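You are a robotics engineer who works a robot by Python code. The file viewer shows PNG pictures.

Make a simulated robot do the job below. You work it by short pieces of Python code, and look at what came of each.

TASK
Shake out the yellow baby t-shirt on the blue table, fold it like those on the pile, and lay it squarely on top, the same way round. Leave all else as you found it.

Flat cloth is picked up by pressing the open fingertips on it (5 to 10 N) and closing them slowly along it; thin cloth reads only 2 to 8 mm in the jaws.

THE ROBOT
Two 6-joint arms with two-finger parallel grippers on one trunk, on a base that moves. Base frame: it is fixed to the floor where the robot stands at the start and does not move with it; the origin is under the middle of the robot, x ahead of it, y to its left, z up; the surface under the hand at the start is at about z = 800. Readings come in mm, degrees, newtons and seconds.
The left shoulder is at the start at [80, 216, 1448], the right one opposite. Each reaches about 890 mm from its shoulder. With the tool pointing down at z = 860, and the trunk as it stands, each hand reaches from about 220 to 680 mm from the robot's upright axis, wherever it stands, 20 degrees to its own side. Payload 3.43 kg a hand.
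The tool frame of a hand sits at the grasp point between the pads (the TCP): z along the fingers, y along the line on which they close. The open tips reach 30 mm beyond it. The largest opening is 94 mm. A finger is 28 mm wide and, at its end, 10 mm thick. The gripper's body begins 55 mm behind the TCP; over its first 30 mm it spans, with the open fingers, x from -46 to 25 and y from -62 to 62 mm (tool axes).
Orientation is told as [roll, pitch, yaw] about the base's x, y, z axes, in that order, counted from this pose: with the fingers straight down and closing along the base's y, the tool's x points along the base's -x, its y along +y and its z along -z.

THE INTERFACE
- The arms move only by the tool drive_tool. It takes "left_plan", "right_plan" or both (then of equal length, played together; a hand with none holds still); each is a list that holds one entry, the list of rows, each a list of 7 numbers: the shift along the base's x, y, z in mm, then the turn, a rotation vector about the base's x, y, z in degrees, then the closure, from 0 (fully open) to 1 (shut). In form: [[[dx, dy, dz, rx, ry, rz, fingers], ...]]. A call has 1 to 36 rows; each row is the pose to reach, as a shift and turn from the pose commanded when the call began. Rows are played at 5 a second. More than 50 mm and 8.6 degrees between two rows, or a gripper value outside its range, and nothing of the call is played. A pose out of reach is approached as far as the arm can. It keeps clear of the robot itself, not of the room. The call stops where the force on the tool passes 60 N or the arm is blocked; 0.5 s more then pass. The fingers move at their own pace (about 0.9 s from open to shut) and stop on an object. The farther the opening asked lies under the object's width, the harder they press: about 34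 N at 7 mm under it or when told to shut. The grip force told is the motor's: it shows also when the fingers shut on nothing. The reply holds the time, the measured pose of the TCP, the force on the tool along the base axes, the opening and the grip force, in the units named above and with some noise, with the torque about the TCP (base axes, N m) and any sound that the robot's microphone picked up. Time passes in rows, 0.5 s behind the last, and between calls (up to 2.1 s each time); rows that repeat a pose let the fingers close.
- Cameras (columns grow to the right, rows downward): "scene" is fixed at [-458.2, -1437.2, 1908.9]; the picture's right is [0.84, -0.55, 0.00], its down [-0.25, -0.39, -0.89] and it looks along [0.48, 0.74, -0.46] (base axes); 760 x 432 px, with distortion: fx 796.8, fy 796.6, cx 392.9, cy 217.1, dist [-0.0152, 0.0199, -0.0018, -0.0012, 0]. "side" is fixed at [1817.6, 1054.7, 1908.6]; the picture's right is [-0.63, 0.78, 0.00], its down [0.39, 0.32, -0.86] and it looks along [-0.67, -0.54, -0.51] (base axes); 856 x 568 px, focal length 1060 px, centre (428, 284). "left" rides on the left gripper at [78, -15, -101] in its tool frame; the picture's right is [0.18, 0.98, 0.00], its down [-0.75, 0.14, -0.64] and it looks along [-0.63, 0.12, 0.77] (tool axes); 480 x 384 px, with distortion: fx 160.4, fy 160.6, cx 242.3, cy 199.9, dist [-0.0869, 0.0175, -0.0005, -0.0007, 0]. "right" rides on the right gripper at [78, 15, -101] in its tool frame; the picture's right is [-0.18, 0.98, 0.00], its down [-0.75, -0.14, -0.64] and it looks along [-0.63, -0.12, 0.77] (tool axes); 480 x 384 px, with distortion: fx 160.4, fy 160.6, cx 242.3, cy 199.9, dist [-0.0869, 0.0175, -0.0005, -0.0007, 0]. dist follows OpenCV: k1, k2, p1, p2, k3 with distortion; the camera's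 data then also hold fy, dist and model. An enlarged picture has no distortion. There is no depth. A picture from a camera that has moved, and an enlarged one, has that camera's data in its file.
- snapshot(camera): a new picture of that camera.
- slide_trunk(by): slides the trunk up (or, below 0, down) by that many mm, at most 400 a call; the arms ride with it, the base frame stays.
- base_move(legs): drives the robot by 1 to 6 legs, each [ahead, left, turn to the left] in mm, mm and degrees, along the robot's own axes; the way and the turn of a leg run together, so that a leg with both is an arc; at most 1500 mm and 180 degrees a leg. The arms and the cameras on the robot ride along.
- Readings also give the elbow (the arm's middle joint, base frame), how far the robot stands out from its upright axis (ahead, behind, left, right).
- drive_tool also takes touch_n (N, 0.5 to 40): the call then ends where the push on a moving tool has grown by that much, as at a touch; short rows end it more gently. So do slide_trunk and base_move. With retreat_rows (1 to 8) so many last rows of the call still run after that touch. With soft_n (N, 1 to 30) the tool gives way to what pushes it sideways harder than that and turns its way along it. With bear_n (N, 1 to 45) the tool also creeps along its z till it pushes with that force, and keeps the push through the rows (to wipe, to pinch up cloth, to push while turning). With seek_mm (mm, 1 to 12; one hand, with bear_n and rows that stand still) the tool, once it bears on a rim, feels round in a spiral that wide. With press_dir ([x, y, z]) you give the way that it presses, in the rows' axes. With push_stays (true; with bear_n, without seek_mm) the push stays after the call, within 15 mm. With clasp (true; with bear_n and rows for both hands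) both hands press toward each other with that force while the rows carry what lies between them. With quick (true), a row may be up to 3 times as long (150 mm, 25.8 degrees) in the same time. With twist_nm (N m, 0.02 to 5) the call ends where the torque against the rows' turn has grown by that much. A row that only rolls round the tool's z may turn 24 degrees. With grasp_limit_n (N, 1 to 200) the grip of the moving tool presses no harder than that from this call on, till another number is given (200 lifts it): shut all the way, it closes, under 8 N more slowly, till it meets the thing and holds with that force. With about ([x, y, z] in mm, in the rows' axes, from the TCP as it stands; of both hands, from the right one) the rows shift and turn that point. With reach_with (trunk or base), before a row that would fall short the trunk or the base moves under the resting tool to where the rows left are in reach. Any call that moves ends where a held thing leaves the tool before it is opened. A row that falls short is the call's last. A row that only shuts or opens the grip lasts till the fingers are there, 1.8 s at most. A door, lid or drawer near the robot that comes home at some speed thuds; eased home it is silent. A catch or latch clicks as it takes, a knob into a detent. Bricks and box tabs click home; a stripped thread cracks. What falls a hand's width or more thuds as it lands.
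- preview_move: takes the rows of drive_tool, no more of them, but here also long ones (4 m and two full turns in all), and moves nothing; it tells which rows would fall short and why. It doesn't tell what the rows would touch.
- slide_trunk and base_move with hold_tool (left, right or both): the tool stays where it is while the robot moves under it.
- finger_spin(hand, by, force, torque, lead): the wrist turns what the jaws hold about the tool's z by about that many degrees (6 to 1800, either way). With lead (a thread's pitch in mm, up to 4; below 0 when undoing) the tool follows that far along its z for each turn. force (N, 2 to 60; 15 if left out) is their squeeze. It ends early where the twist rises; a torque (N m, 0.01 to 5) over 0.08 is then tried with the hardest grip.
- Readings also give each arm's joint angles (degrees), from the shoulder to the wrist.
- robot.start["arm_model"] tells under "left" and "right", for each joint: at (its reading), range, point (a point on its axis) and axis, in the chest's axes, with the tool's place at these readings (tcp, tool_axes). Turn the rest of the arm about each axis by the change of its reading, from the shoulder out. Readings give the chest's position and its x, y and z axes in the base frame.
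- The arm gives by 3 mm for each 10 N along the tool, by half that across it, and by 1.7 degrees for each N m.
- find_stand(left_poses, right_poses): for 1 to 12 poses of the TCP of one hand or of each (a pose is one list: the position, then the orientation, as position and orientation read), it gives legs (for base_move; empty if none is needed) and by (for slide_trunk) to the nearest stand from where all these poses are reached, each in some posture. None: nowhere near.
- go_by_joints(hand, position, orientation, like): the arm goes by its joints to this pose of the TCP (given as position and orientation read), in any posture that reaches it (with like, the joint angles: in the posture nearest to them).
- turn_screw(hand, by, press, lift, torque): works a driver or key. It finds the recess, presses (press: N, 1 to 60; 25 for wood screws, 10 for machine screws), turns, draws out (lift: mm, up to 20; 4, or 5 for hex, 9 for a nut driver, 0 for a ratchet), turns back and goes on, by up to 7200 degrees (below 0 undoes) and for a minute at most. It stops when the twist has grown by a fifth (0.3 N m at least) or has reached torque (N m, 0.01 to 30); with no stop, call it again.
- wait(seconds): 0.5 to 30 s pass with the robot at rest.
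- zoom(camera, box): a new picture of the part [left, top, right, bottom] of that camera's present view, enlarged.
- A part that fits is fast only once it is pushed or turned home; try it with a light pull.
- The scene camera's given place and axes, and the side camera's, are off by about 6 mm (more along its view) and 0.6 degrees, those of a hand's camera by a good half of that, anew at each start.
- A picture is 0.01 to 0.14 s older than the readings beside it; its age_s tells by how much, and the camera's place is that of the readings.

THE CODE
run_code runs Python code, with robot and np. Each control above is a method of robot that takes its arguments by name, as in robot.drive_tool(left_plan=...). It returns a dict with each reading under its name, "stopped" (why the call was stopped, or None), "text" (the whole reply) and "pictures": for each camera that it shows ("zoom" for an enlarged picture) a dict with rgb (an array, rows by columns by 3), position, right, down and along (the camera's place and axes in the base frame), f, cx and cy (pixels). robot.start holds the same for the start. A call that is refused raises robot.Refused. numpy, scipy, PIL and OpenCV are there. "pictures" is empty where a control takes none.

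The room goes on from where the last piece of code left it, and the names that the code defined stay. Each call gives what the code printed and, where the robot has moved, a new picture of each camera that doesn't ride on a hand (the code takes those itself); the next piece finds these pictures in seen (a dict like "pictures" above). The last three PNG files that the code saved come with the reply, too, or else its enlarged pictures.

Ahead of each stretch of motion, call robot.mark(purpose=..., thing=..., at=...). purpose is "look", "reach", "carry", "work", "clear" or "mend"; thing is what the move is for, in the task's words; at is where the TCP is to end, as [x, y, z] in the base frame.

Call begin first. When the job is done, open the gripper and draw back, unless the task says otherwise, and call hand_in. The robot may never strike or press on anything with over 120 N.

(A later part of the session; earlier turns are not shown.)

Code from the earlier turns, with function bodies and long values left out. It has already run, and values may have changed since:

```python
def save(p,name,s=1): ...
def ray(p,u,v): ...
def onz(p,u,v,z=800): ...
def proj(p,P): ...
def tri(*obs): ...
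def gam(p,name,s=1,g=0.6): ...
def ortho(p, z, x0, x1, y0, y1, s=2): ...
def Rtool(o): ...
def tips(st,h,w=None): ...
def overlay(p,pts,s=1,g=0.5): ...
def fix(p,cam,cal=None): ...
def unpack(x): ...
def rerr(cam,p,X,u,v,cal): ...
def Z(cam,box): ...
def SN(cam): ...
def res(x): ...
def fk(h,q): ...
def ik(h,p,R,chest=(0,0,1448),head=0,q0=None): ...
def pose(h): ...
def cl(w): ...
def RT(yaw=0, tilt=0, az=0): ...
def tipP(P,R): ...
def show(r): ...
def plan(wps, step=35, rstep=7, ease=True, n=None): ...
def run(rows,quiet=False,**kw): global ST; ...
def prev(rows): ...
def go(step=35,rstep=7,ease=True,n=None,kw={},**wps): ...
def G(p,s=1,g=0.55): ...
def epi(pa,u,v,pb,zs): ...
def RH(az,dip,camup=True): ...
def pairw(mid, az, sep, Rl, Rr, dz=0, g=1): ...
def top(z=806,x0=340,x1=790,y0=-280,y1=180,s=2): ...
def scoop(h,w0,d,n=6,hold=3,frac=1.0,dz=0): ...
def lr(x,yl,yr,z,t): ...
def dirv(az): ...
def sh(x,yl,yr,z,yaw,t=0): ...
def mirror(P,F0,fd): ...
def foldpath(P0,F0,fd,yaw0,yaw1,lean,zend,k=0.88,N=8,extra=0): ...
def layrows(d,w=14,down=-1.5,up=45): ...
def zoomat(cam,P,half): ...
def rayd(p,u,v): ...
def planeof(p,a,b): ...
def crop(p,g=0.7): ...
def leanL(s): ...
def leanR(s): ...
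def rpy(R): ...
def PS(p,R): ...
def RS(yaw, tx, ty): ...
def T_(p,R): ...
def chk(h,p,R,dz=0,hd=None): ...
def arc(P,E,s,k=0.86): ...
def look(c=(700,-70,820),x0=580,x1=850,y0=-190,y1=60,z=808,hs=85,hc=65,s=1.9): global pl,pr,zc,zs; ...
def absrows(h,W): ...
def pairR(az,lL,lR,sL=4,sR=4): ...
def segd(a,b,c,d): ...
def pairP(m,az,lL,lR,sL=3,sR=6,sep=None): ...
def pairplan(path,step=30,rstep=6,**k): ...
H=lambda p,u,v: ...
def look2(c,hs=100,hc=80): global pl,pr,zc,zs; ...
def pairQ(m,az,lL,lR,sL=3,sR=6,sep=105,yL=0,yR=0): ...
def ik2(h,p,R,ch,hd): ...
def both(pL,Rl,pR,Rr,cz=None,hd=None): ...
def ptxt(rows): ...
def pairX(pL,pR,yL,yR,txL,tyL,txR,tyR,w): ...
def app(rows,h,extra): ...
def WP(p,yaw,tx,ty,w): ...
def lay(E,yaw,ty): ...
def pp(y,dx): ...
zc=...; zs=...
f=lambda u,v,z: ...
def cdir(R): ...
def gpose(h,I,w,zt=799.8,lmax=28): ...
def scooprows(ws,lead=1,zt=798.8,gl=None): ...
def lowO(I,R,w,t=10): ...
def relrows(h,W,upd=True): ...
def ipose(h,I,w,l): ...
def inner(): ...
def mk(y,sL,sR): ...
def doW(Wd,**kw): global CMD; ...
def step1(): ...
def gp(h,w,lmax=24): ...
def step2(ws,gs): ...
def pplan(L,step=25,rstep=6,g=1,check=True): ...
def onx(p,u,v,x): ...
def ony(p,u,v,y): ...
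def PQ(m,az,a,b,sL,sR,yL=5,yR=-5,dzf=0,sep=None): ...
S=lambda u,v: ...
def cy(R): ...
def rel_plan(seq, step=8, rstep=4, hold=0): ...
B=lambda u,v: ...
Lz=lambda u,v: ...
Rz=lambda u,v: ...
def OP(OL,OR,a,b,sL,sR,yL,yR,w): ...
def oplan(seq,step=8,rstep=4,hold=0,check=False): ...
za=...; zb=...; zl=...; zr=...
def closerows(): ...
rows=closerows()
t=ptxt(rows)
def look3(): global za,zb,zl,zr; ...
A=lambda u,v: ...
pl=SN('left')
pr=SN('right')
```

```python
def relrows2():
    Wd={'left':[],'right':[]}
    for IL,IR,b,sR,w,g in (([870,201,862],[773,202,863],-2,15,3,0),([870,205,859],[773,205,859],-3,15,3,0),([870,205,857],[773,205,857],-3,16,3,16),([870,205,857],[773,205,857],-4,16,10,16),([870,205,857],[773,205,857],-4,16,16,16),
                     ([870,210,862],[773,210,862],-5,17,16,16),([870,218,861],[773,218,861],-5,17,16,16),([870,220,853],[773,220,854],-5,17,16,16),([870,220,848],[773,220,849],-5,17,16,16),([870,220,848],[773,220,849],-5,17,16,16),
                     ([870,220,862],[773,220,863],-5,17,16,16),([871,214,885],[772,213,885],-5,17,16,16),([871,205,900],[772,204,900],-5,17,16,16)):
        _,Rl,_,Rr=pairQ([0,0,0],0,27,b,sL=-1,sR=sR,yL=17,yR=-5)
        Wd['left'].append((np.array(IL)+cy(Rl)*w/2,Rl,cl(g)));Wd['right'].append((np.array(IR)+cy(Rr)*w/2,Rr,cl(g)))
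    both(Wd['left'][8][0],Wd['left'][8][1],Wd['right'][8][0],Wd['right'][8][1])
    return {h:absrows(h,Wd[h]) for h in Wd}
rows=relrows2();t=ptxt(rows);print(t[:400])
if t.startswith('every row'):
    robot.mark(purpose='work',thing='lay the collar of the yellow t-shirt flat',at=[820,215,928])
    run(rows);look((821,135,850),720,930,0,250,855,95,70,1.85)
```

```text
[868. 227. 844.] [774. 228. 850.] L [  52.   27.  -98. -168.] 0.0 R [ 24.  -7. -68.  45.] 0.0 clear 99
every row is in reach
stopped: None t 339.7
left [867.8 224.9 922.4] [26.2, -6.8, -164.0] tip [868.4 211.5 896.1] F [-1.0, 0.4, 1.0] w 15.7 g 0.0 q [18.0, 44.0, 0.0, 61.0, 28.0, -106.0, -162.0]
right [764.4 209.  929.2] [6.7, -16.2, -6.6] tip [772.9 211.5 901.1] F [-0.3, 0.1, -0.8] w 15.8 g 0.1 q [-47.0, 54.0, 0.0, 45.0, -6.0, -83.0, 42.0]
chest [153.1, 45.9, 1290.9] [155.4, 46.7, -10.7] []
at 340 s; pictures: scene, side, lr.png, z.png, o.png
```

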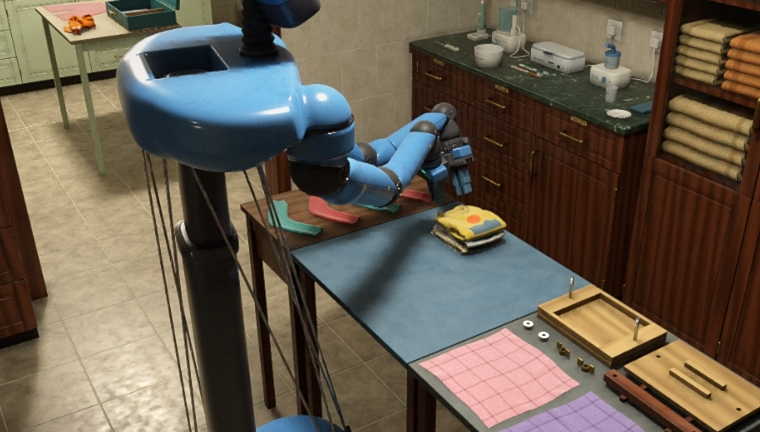

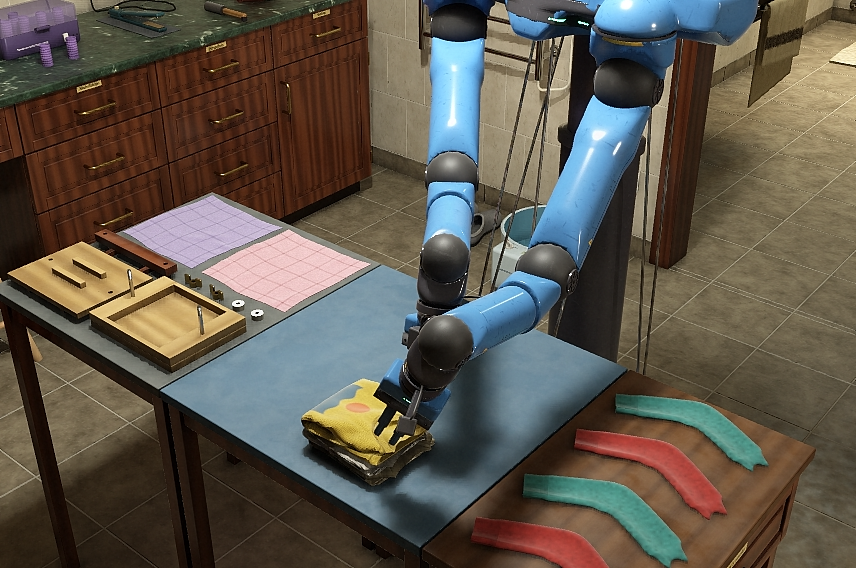

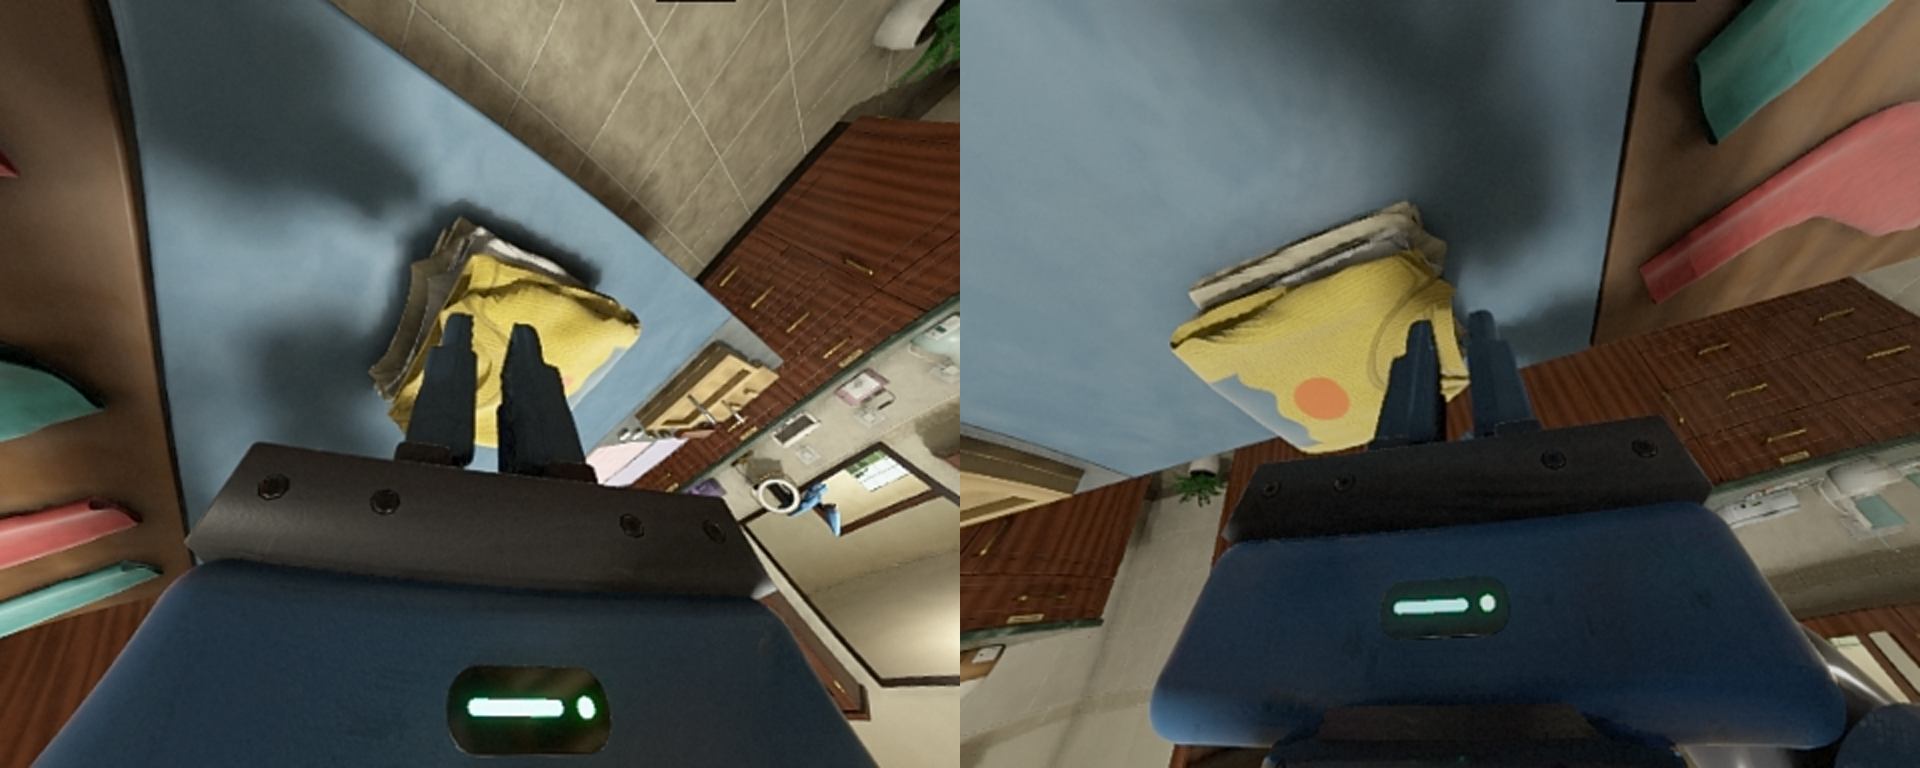

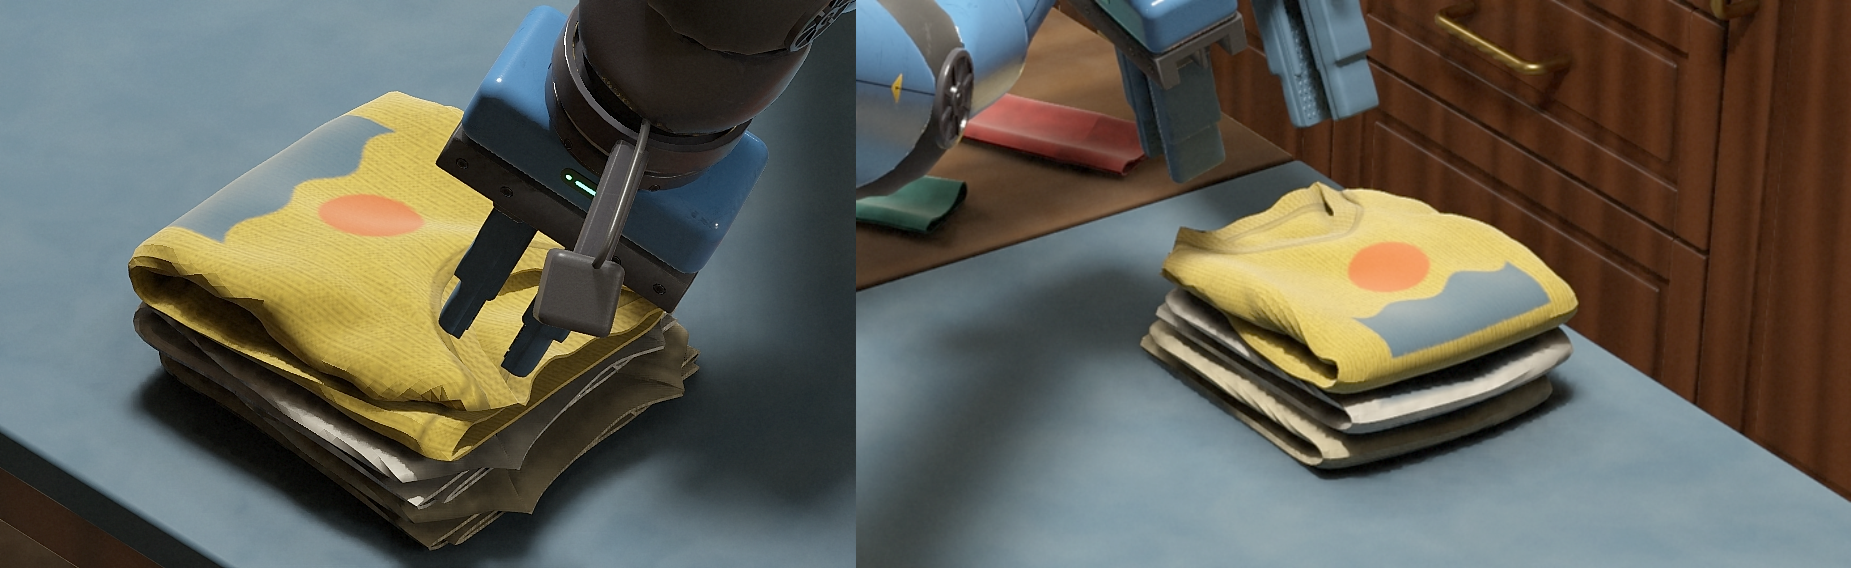

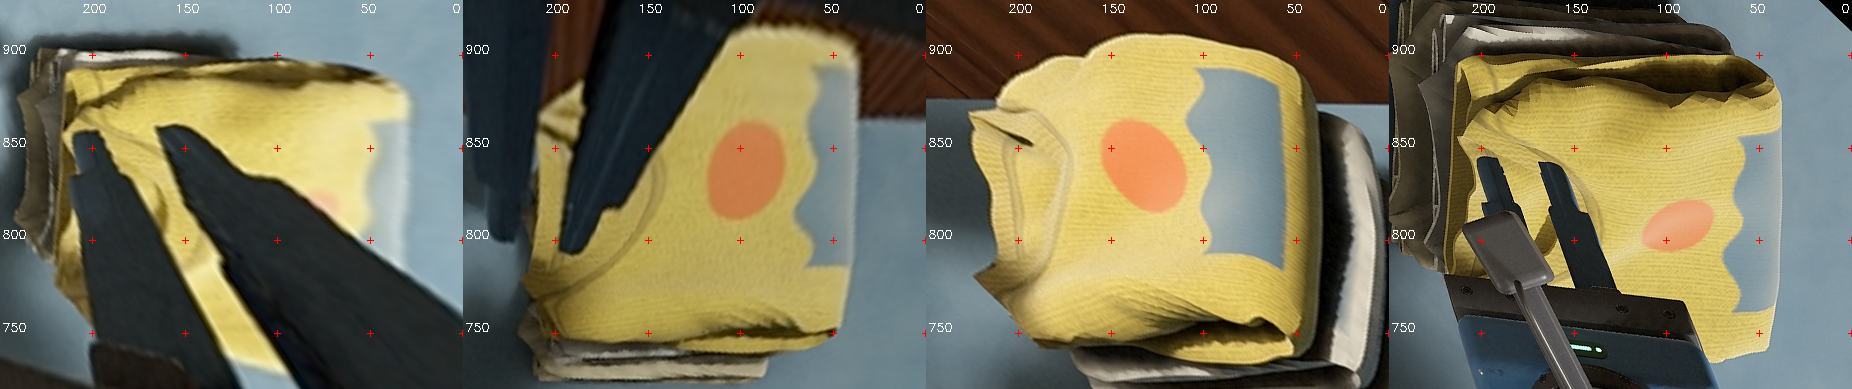

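```python
print('sun',tri((zs,372,215),S(1388,267),H(pr,1322-960,398)))
print('print corner far',tri((zs,225,241),S(1508,262)),'near',tri((zs,394,130),S(1358,318)))
print('far fold',tri((zs,130,270),S(1577,303)),'near fold',tri(S(1337,380),H(pr,213,343)))
print('far tip',tri((zs,526,404),S(1316,183)),'near tip',tri(S(1181,227),H(pr,1454-960,287)))
print('hem far',tri((zs,452,458),H(pl,471,257)))
gam(zs,'zs.png',1.4,.55);gam(zc,'zc.png',1.7,.6)
```

```text
sun (array([821.4, 109.1, 869.9]), [1.1, 1.1, 1.7])
print corner far (array([871.1,  78.6, 872.9]), [0.3, 0.3]) near (array([777.2,  77.7, 870.4]), [1.1, 1.1])
far fold (array([891.9,  49. , 857.4]), [0.4, 0.4]) near fold (array([748.5,  54. , 856.4]), [0.3, 0.3])
far tip (array([861. , 217.7, 860.8]), [0.3, 0.3]) near tip (array([776.1, 218.4, 858.6]), [0.9, 0.9])
hem far (array([886.9, 206.6, 845.7]), [1.5, 1.5])
at 340 s; pictures: zs.png, zc.png
```

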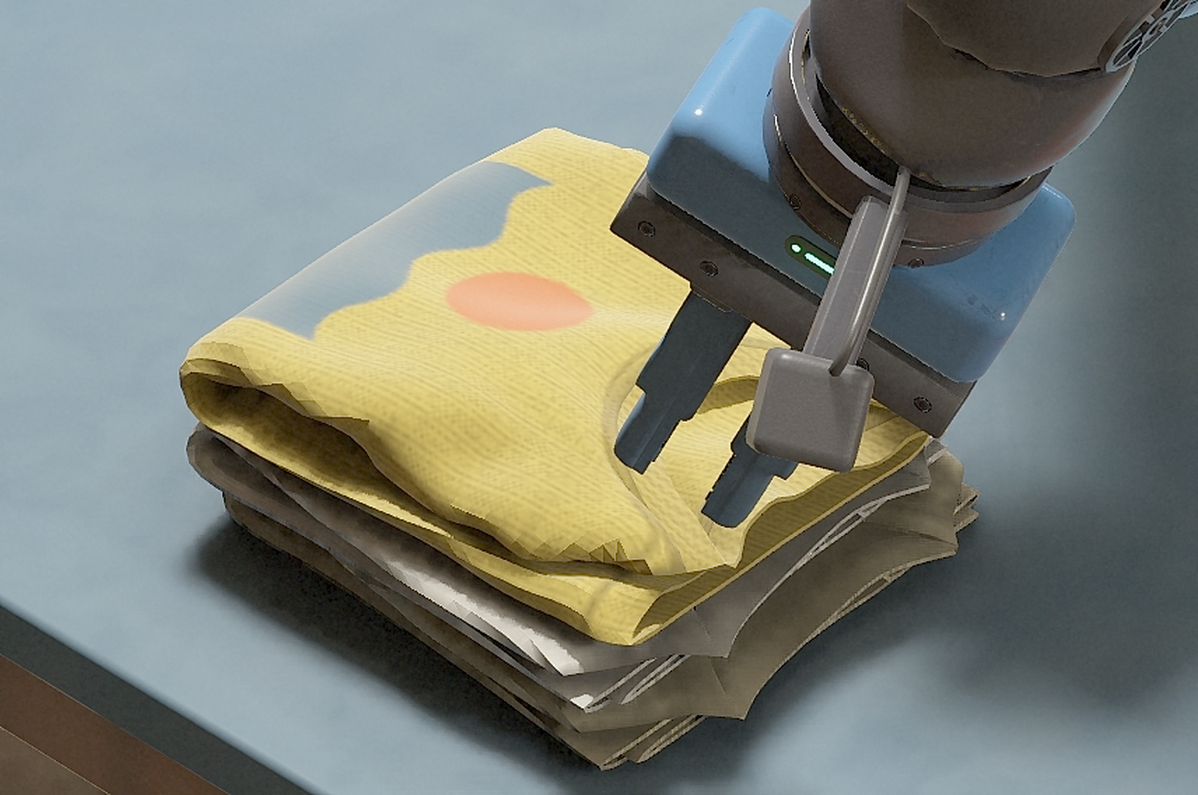

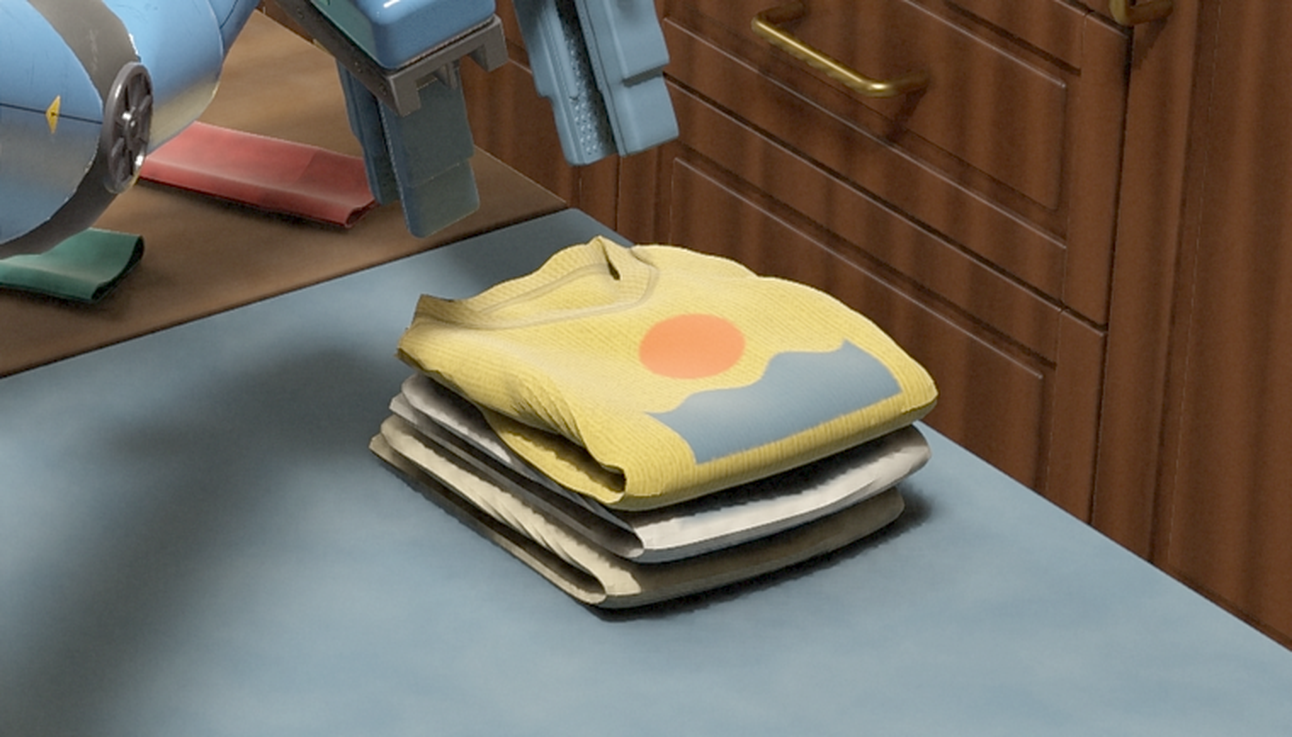

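```python
def patplan(a,b,sL,sR):
    Wd={'left':[],'right':[]}
    for m,aa,bb,s1,s2,yl in (([820,150,902],(27+a)/2+3,(-5+b)/2,-1,15,14),([820,92,893],a+1,b,sL,sR,9),([820,84,878],a,b,sL,sR,8)):
        pL,Rl,pR,Rr=pairQ(m,0,aa,bb,sL=s1,sR=s2,sep=92,yL=yl,yR=-2)
        Wd['left'].append((T_(pL,Rl),Rl,cl(26)));Wd['right'].append((T_(pR,Rr),Rr,cl(26)))
    both(pL,Rl,pR,Rr)
    return plan(Wd,step=25,rstep=6)
for a,b,sL,sR in ((6,-10,2,10),(8,-12,2,10),(10,-12,2,12),(12,-12,0,14)):
    rows=patplan(a,b,sL,sR);print(a,b,sL,sR,ptxt(rows)[:150])
```

```text
[866.  84. 878.] [774.  84. 878.] L [  52.    6. -102. -158.] 0.0 R [ 64.   5. -94.  26.] 0.0 clear 91
6 -10 2 10 every row is in reach
[866.  84. 878.] [774.  84. 878.] L [  53.    8. -102. -159.] 0.0 R [ 65.   7. -93.  26.] 0.0 clear 104
8 -12 2 10 every row is in reach
[866.  84. 878.] [774.  84. 878.] L [  53.   10. -102. -159.] 0.0 R [ 68.   6. -92.  26.] 0.0 clear 111
10 -12 2 12 every row is in reach
[866.  84. 878.] [774.  84. 878.] L [  57.   12. -101. -159.] 0.0 R [ 70.   5. -91.  27.] 0.0 clear 116
12 -12 0 14 every row is in reach
at 340 s; pictures: scene, side
```

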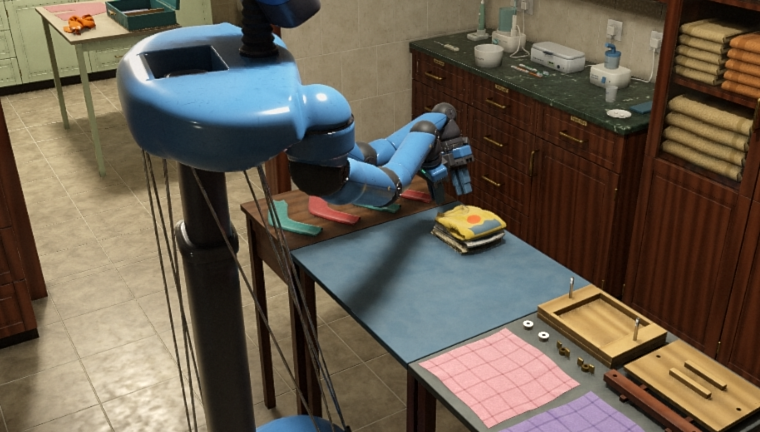

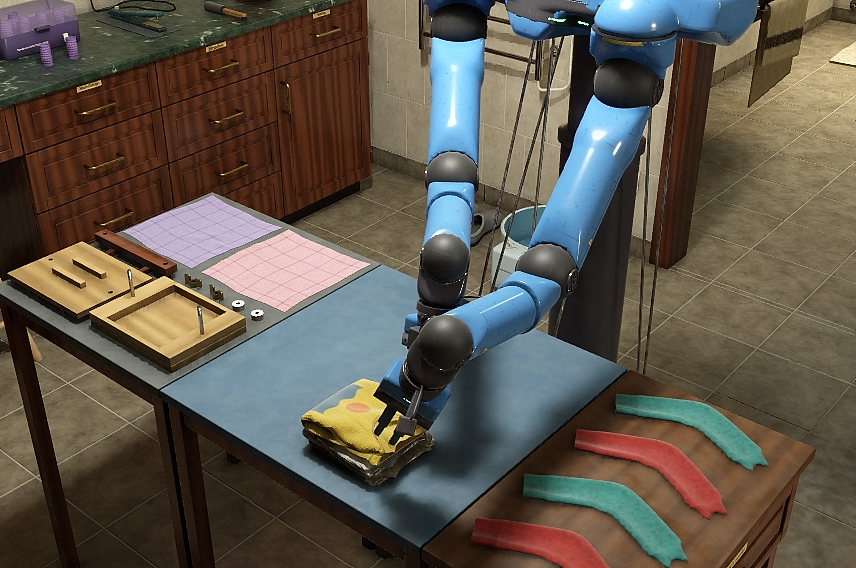

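```python
robot.mark(purpose='work',thing='pat the fold of the yellow t-shirt flat',at=[820,84,868])
rows=patplan(6,-10,2,10);run(rows,quiet=True)
g=cl(26)
dn=np.array([[0,0,-z,0,0,0,g] for z in (8,16,24,30,35,39,42)])
rows={'left':dn,'right':dn};t=ptxt(rows);print(t[:200])
if t.startswith('every row'):
    run(rows,touch_n=6);look2((821,115,845),95,70)
```

```text
[866.  84. 878.] [774.  84. 878.] L [  52.    6. -102. -158.] 0.0 R [ 64.   5. -94.  26.] 0.0 clear 91
every row is in reach
stopped: stopped in row 5 (right hand): the force on the tool changed by as much as was asked; the commanded pose now lies on the row's line, as far along as the tool got t 343.5
left [867.3  86.9 882.8] [5.5, -2.7, -172.2] tip [866.3  83.9 853.5] F [-1.3, -0.8, 3.9] w 25.6 g 0.0 q [-2.0, 49.0, 0.0, 49.0, 6.0, -98.0, -159.0]
right [769.   79.7 883.1] [10.3, -9.7, -4.1] tip [774.3  84.6 854.5] F [-1.2, 0.9, 4.9] w 25.4 g 0.1 q [-34.0, 42.0, 0.0, 61.0, 5.0, -90.0, 26.0]
chest [152.9, 46.1, 1290.9] [155.6, 46.8, -10.7] []
at 344 s; pictures: scene, side, zs.png, zc.png, lr.png
```

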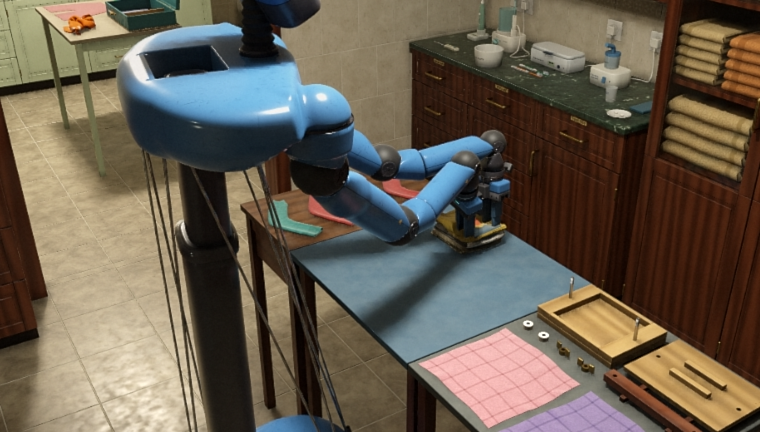

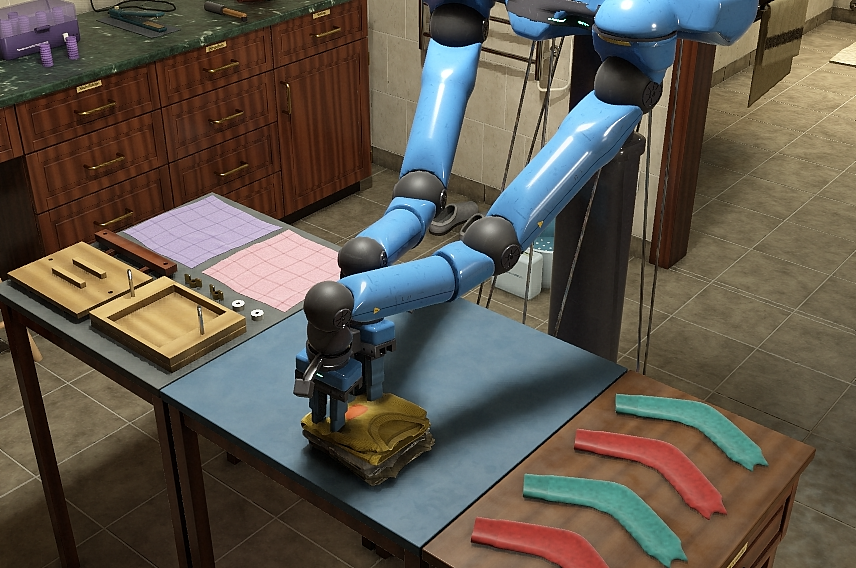

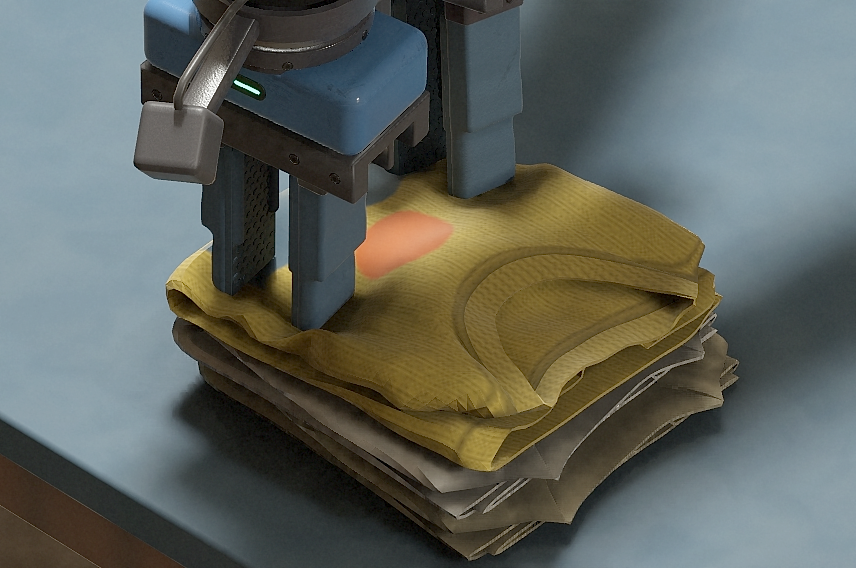

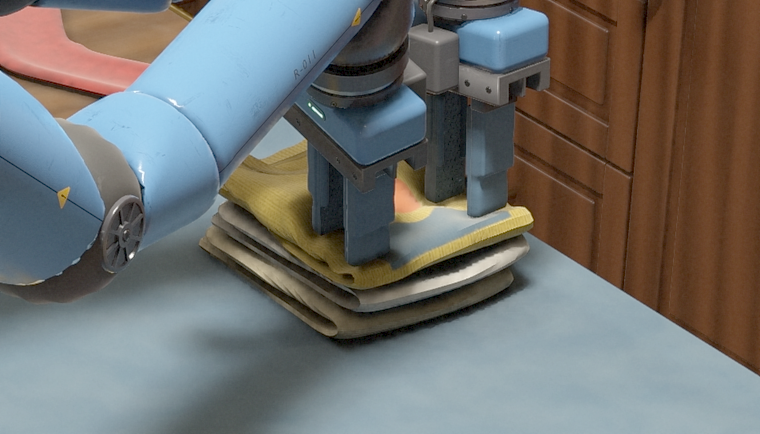

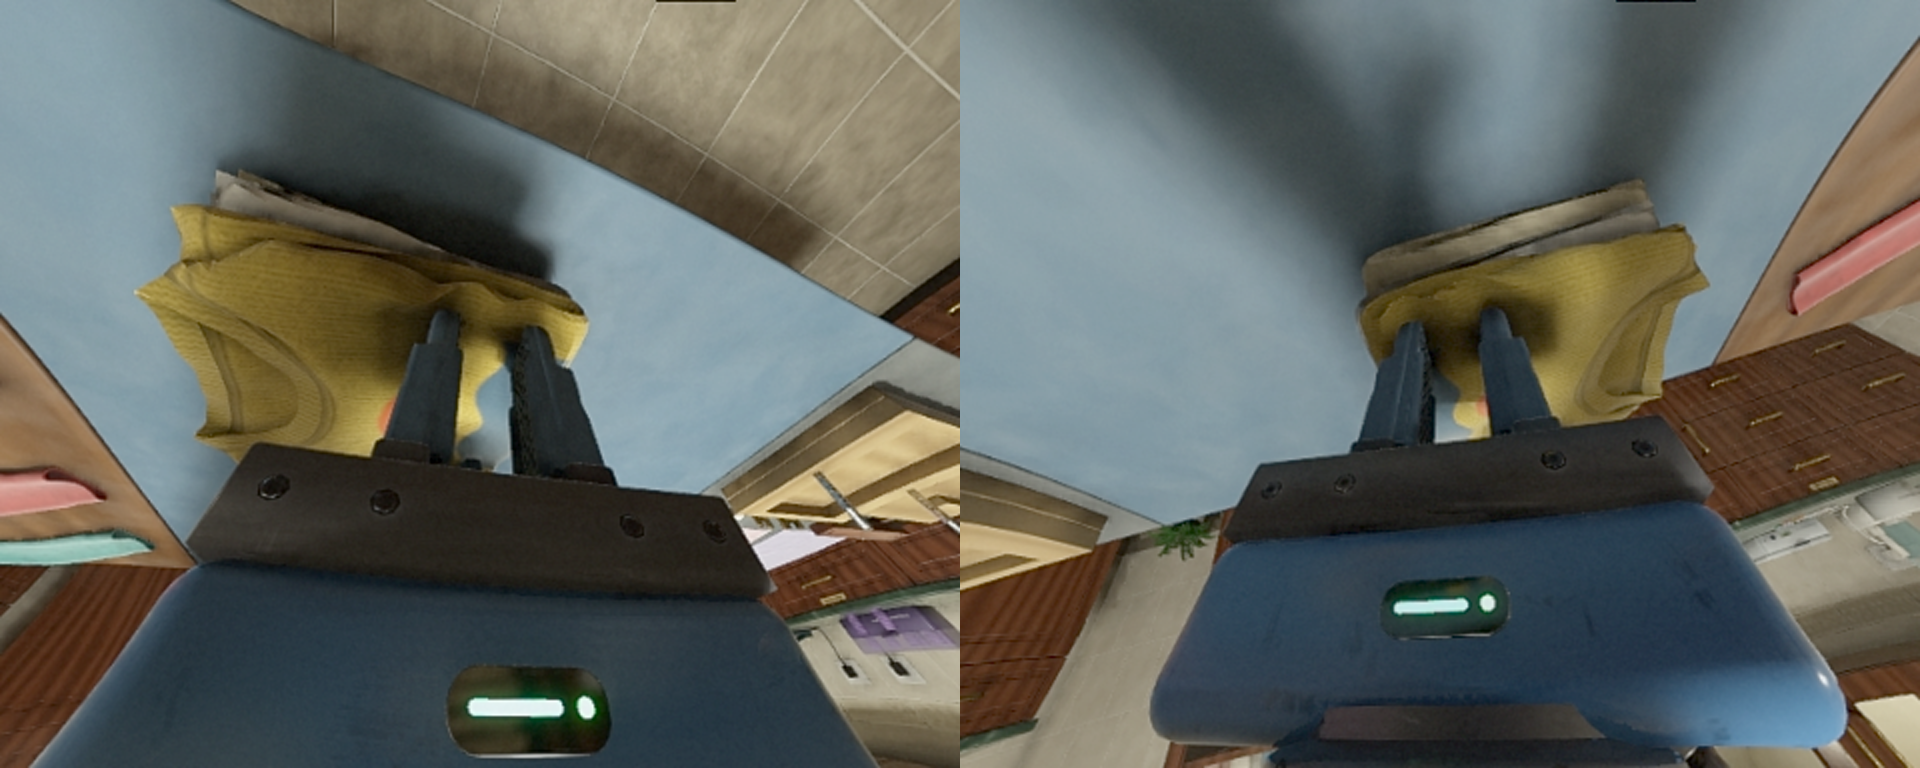

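```python
def upplan():
    tl=pose('left');tr=pose('right')
    pL,Rl,pR,Rr=pairQ([790,70,925],12,12,-8,sL=-3,sR=14,sep=135,yL=12,yR=-2);both(pL,Rl,pR,Rr)
    return plan({'left':[(tl[0]+[0,0,24],None,cl(26)),(tl[0]+[-2,2,44],None,cl(30)),(T_(pL,Rl),Rl,cl(60))],'right':[(tr[0]+[0,0,24],None,cl(26)),(tr[0]+[-8,-4,44],None,cl(30)),(T_(pR,Rr),Rr,cl(60))]},step=20,rstep=6)
rows=upplan();t=ptxt(rows);print(t[:300])
if t.startswith('every row'):
    robot.mark(purpose='clear',thing='folded yellow t-shirt on the pile',at=[790,70,954])
    run(rows);look((821,130,850),720,930,0,250,860,95,70,1.85)
```

```text
[856.  84. 925.] [724.  56. 925.] L [  73.   10. -108. -140.] 0.0 R [  88.    6. -107.   15.] 0.0 clear 133
every row is in reach
stopped: None t 345.4
left [853.   90.3 953. ] [12.4, 0.0, -156.0] tip [855.6  84.5 924.2] F [-0.1, -0.3, 0.3] w 59.6 g 0.0 q [-0.0, 42.0, 0.0, 73.0, 11.0, -108.0, -141.0]
right [716.9  50.6 951.9] [8.8, -13.6, 8.1] tip [723.1  56.  923.6] F [0.8, 0.4, 0.7] w 60.5 g 0.1 q [-33.0, 34.0, 0.0, 88.0, 6.0, -107.0, 15.0]
chest [153.1, 46.2, 1291.0] [155.5, 46.8, -10.7] []
at 345 s; pictures: scene, side, lr.png, z.png, o.png
```

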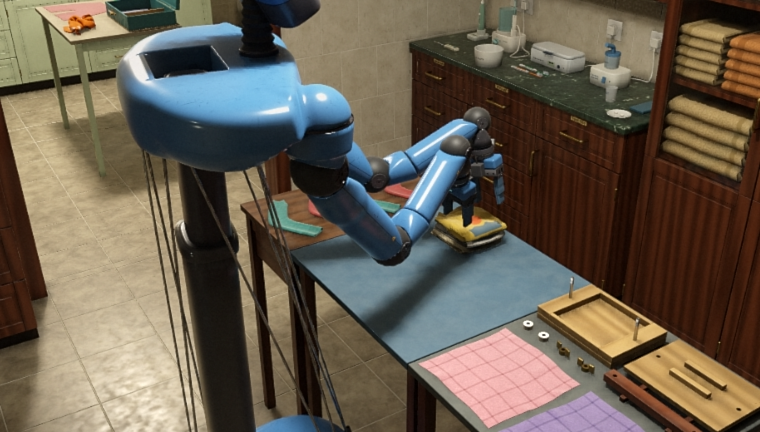

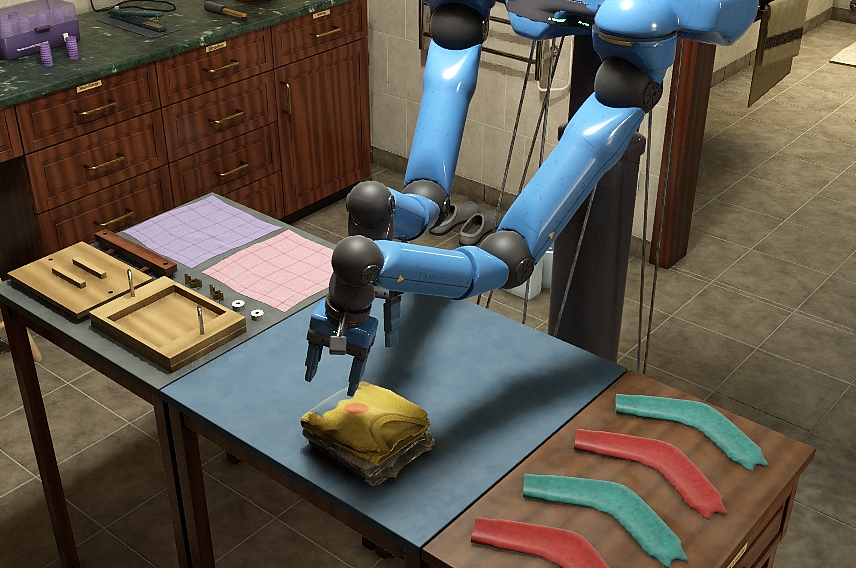

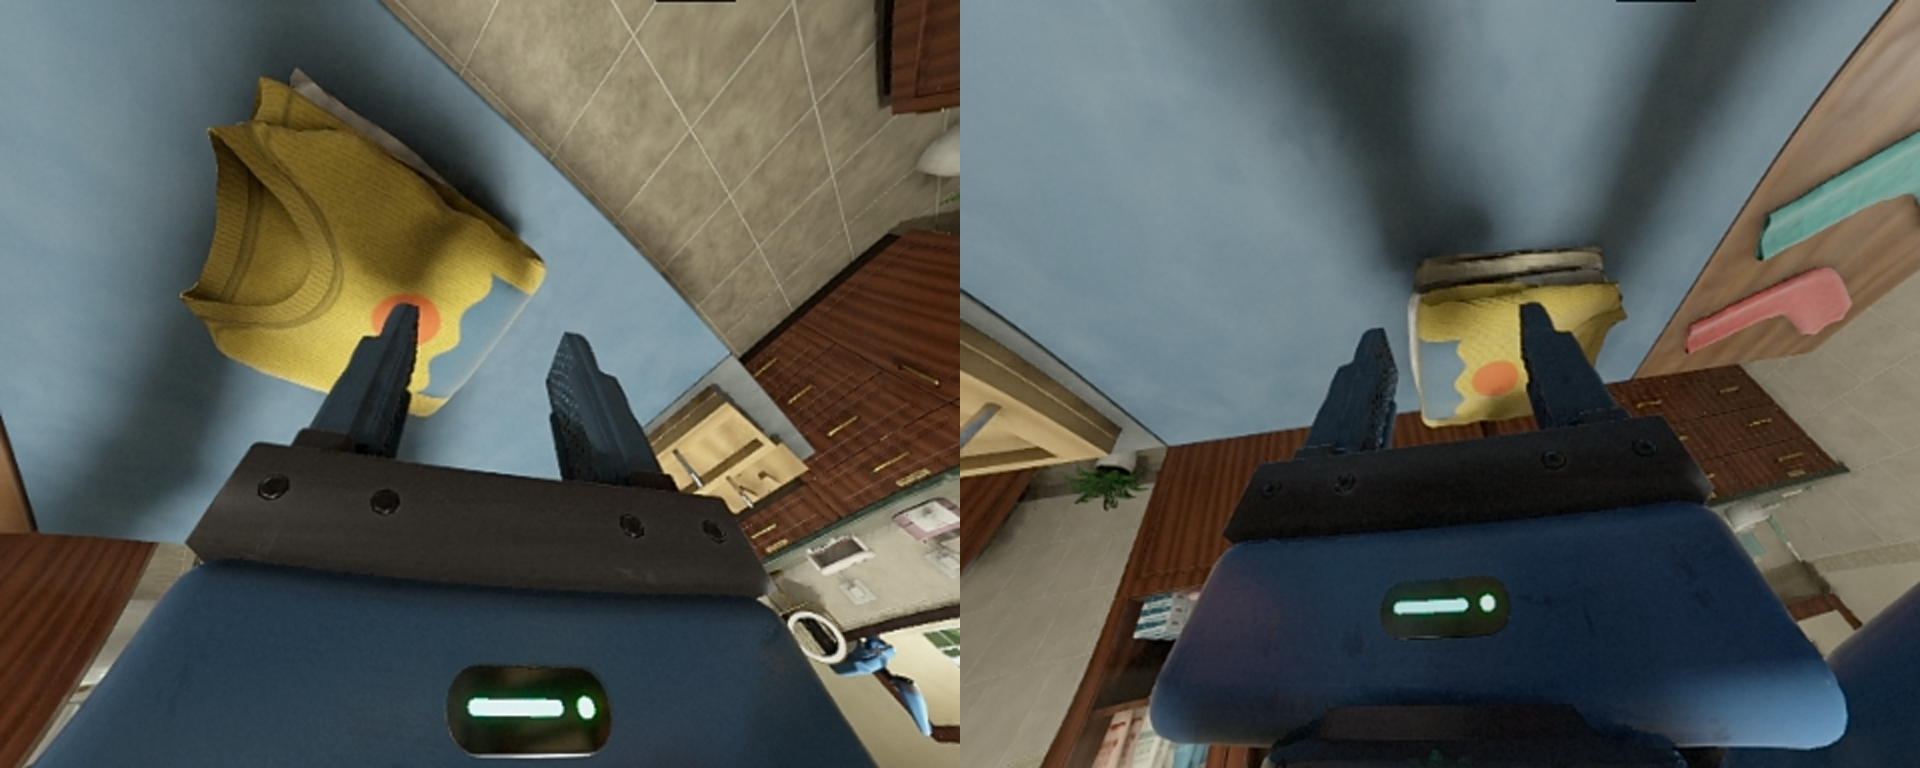

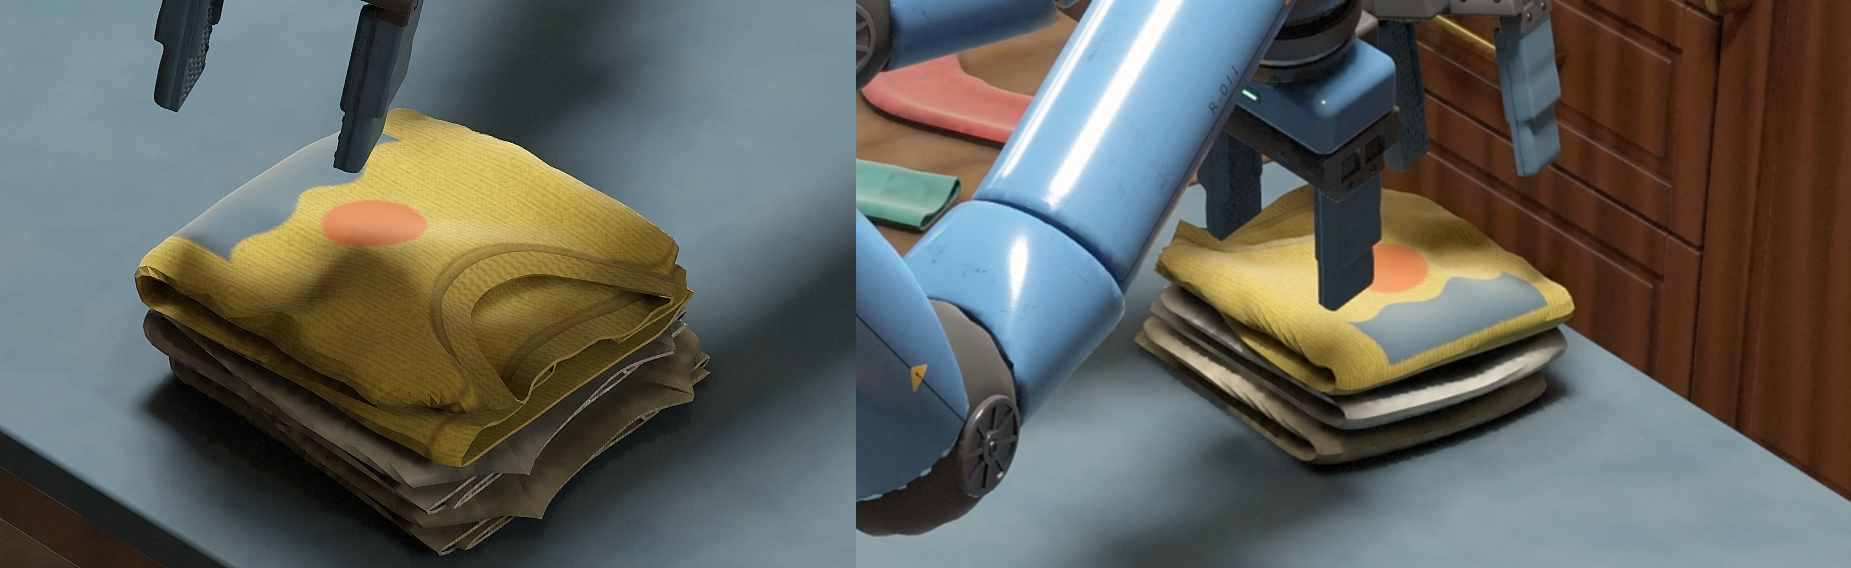

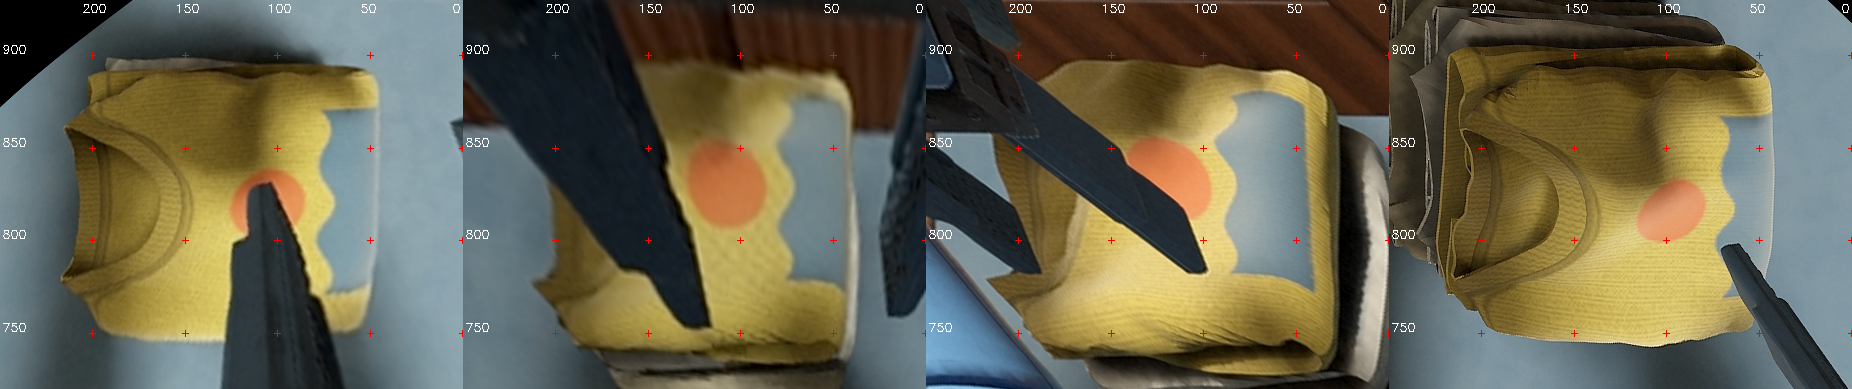

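```python
robot.mark(purpose='clear',thing='folded yellow t-shirt on the pile',at=[640,210,1030])
ST=robot.slide_trunk(by=100);CH=tuple(ST['chest position']);HD=ST['robot x, y, heading'][2]
def backplan():
    Rl=RS(-130,18,0);Rr=RS(20,20,3)
    both([660,200,1005],Rl,[600,-110,1005],Rr)
    return plan({'left':[(T_([660,200,1005],Rl),Rl,0)],'right':[(T_([600,-110,1005],Rr),Rr,0)]},step=35,rstep=6)
rows=backplan();t=ptxt(rows);print(t[:300])
if t.startswith('every row'):
    run(rows)
zs=zoomat('side',(821,130,845),85);zc=zoomat('scene',(821,130,845),62)
gam(zs,'zs.png',1.4,.7);gam(zc,'zc.png',1.6,.7)
```

```text
[ 660  200 1005] [ 600 -110 1005] L [ 130.   -3. -115. -124.] 3.6 R [ 127.   -1. -113.  -10.] 0.0 clear 325
left hand would fall short: row 5, 6, 7, 8 (row 5: joint 5 at its end (1 is at the shoulder); short by 34.0 mm and 4.0 degrees; the last pose is in reach with the trunk moved by 50.0 mm; with reach_with the robot looks for a place from which the rows are in reach)
at 347 s; pictures: scene, side, zs.png, zc.png
```

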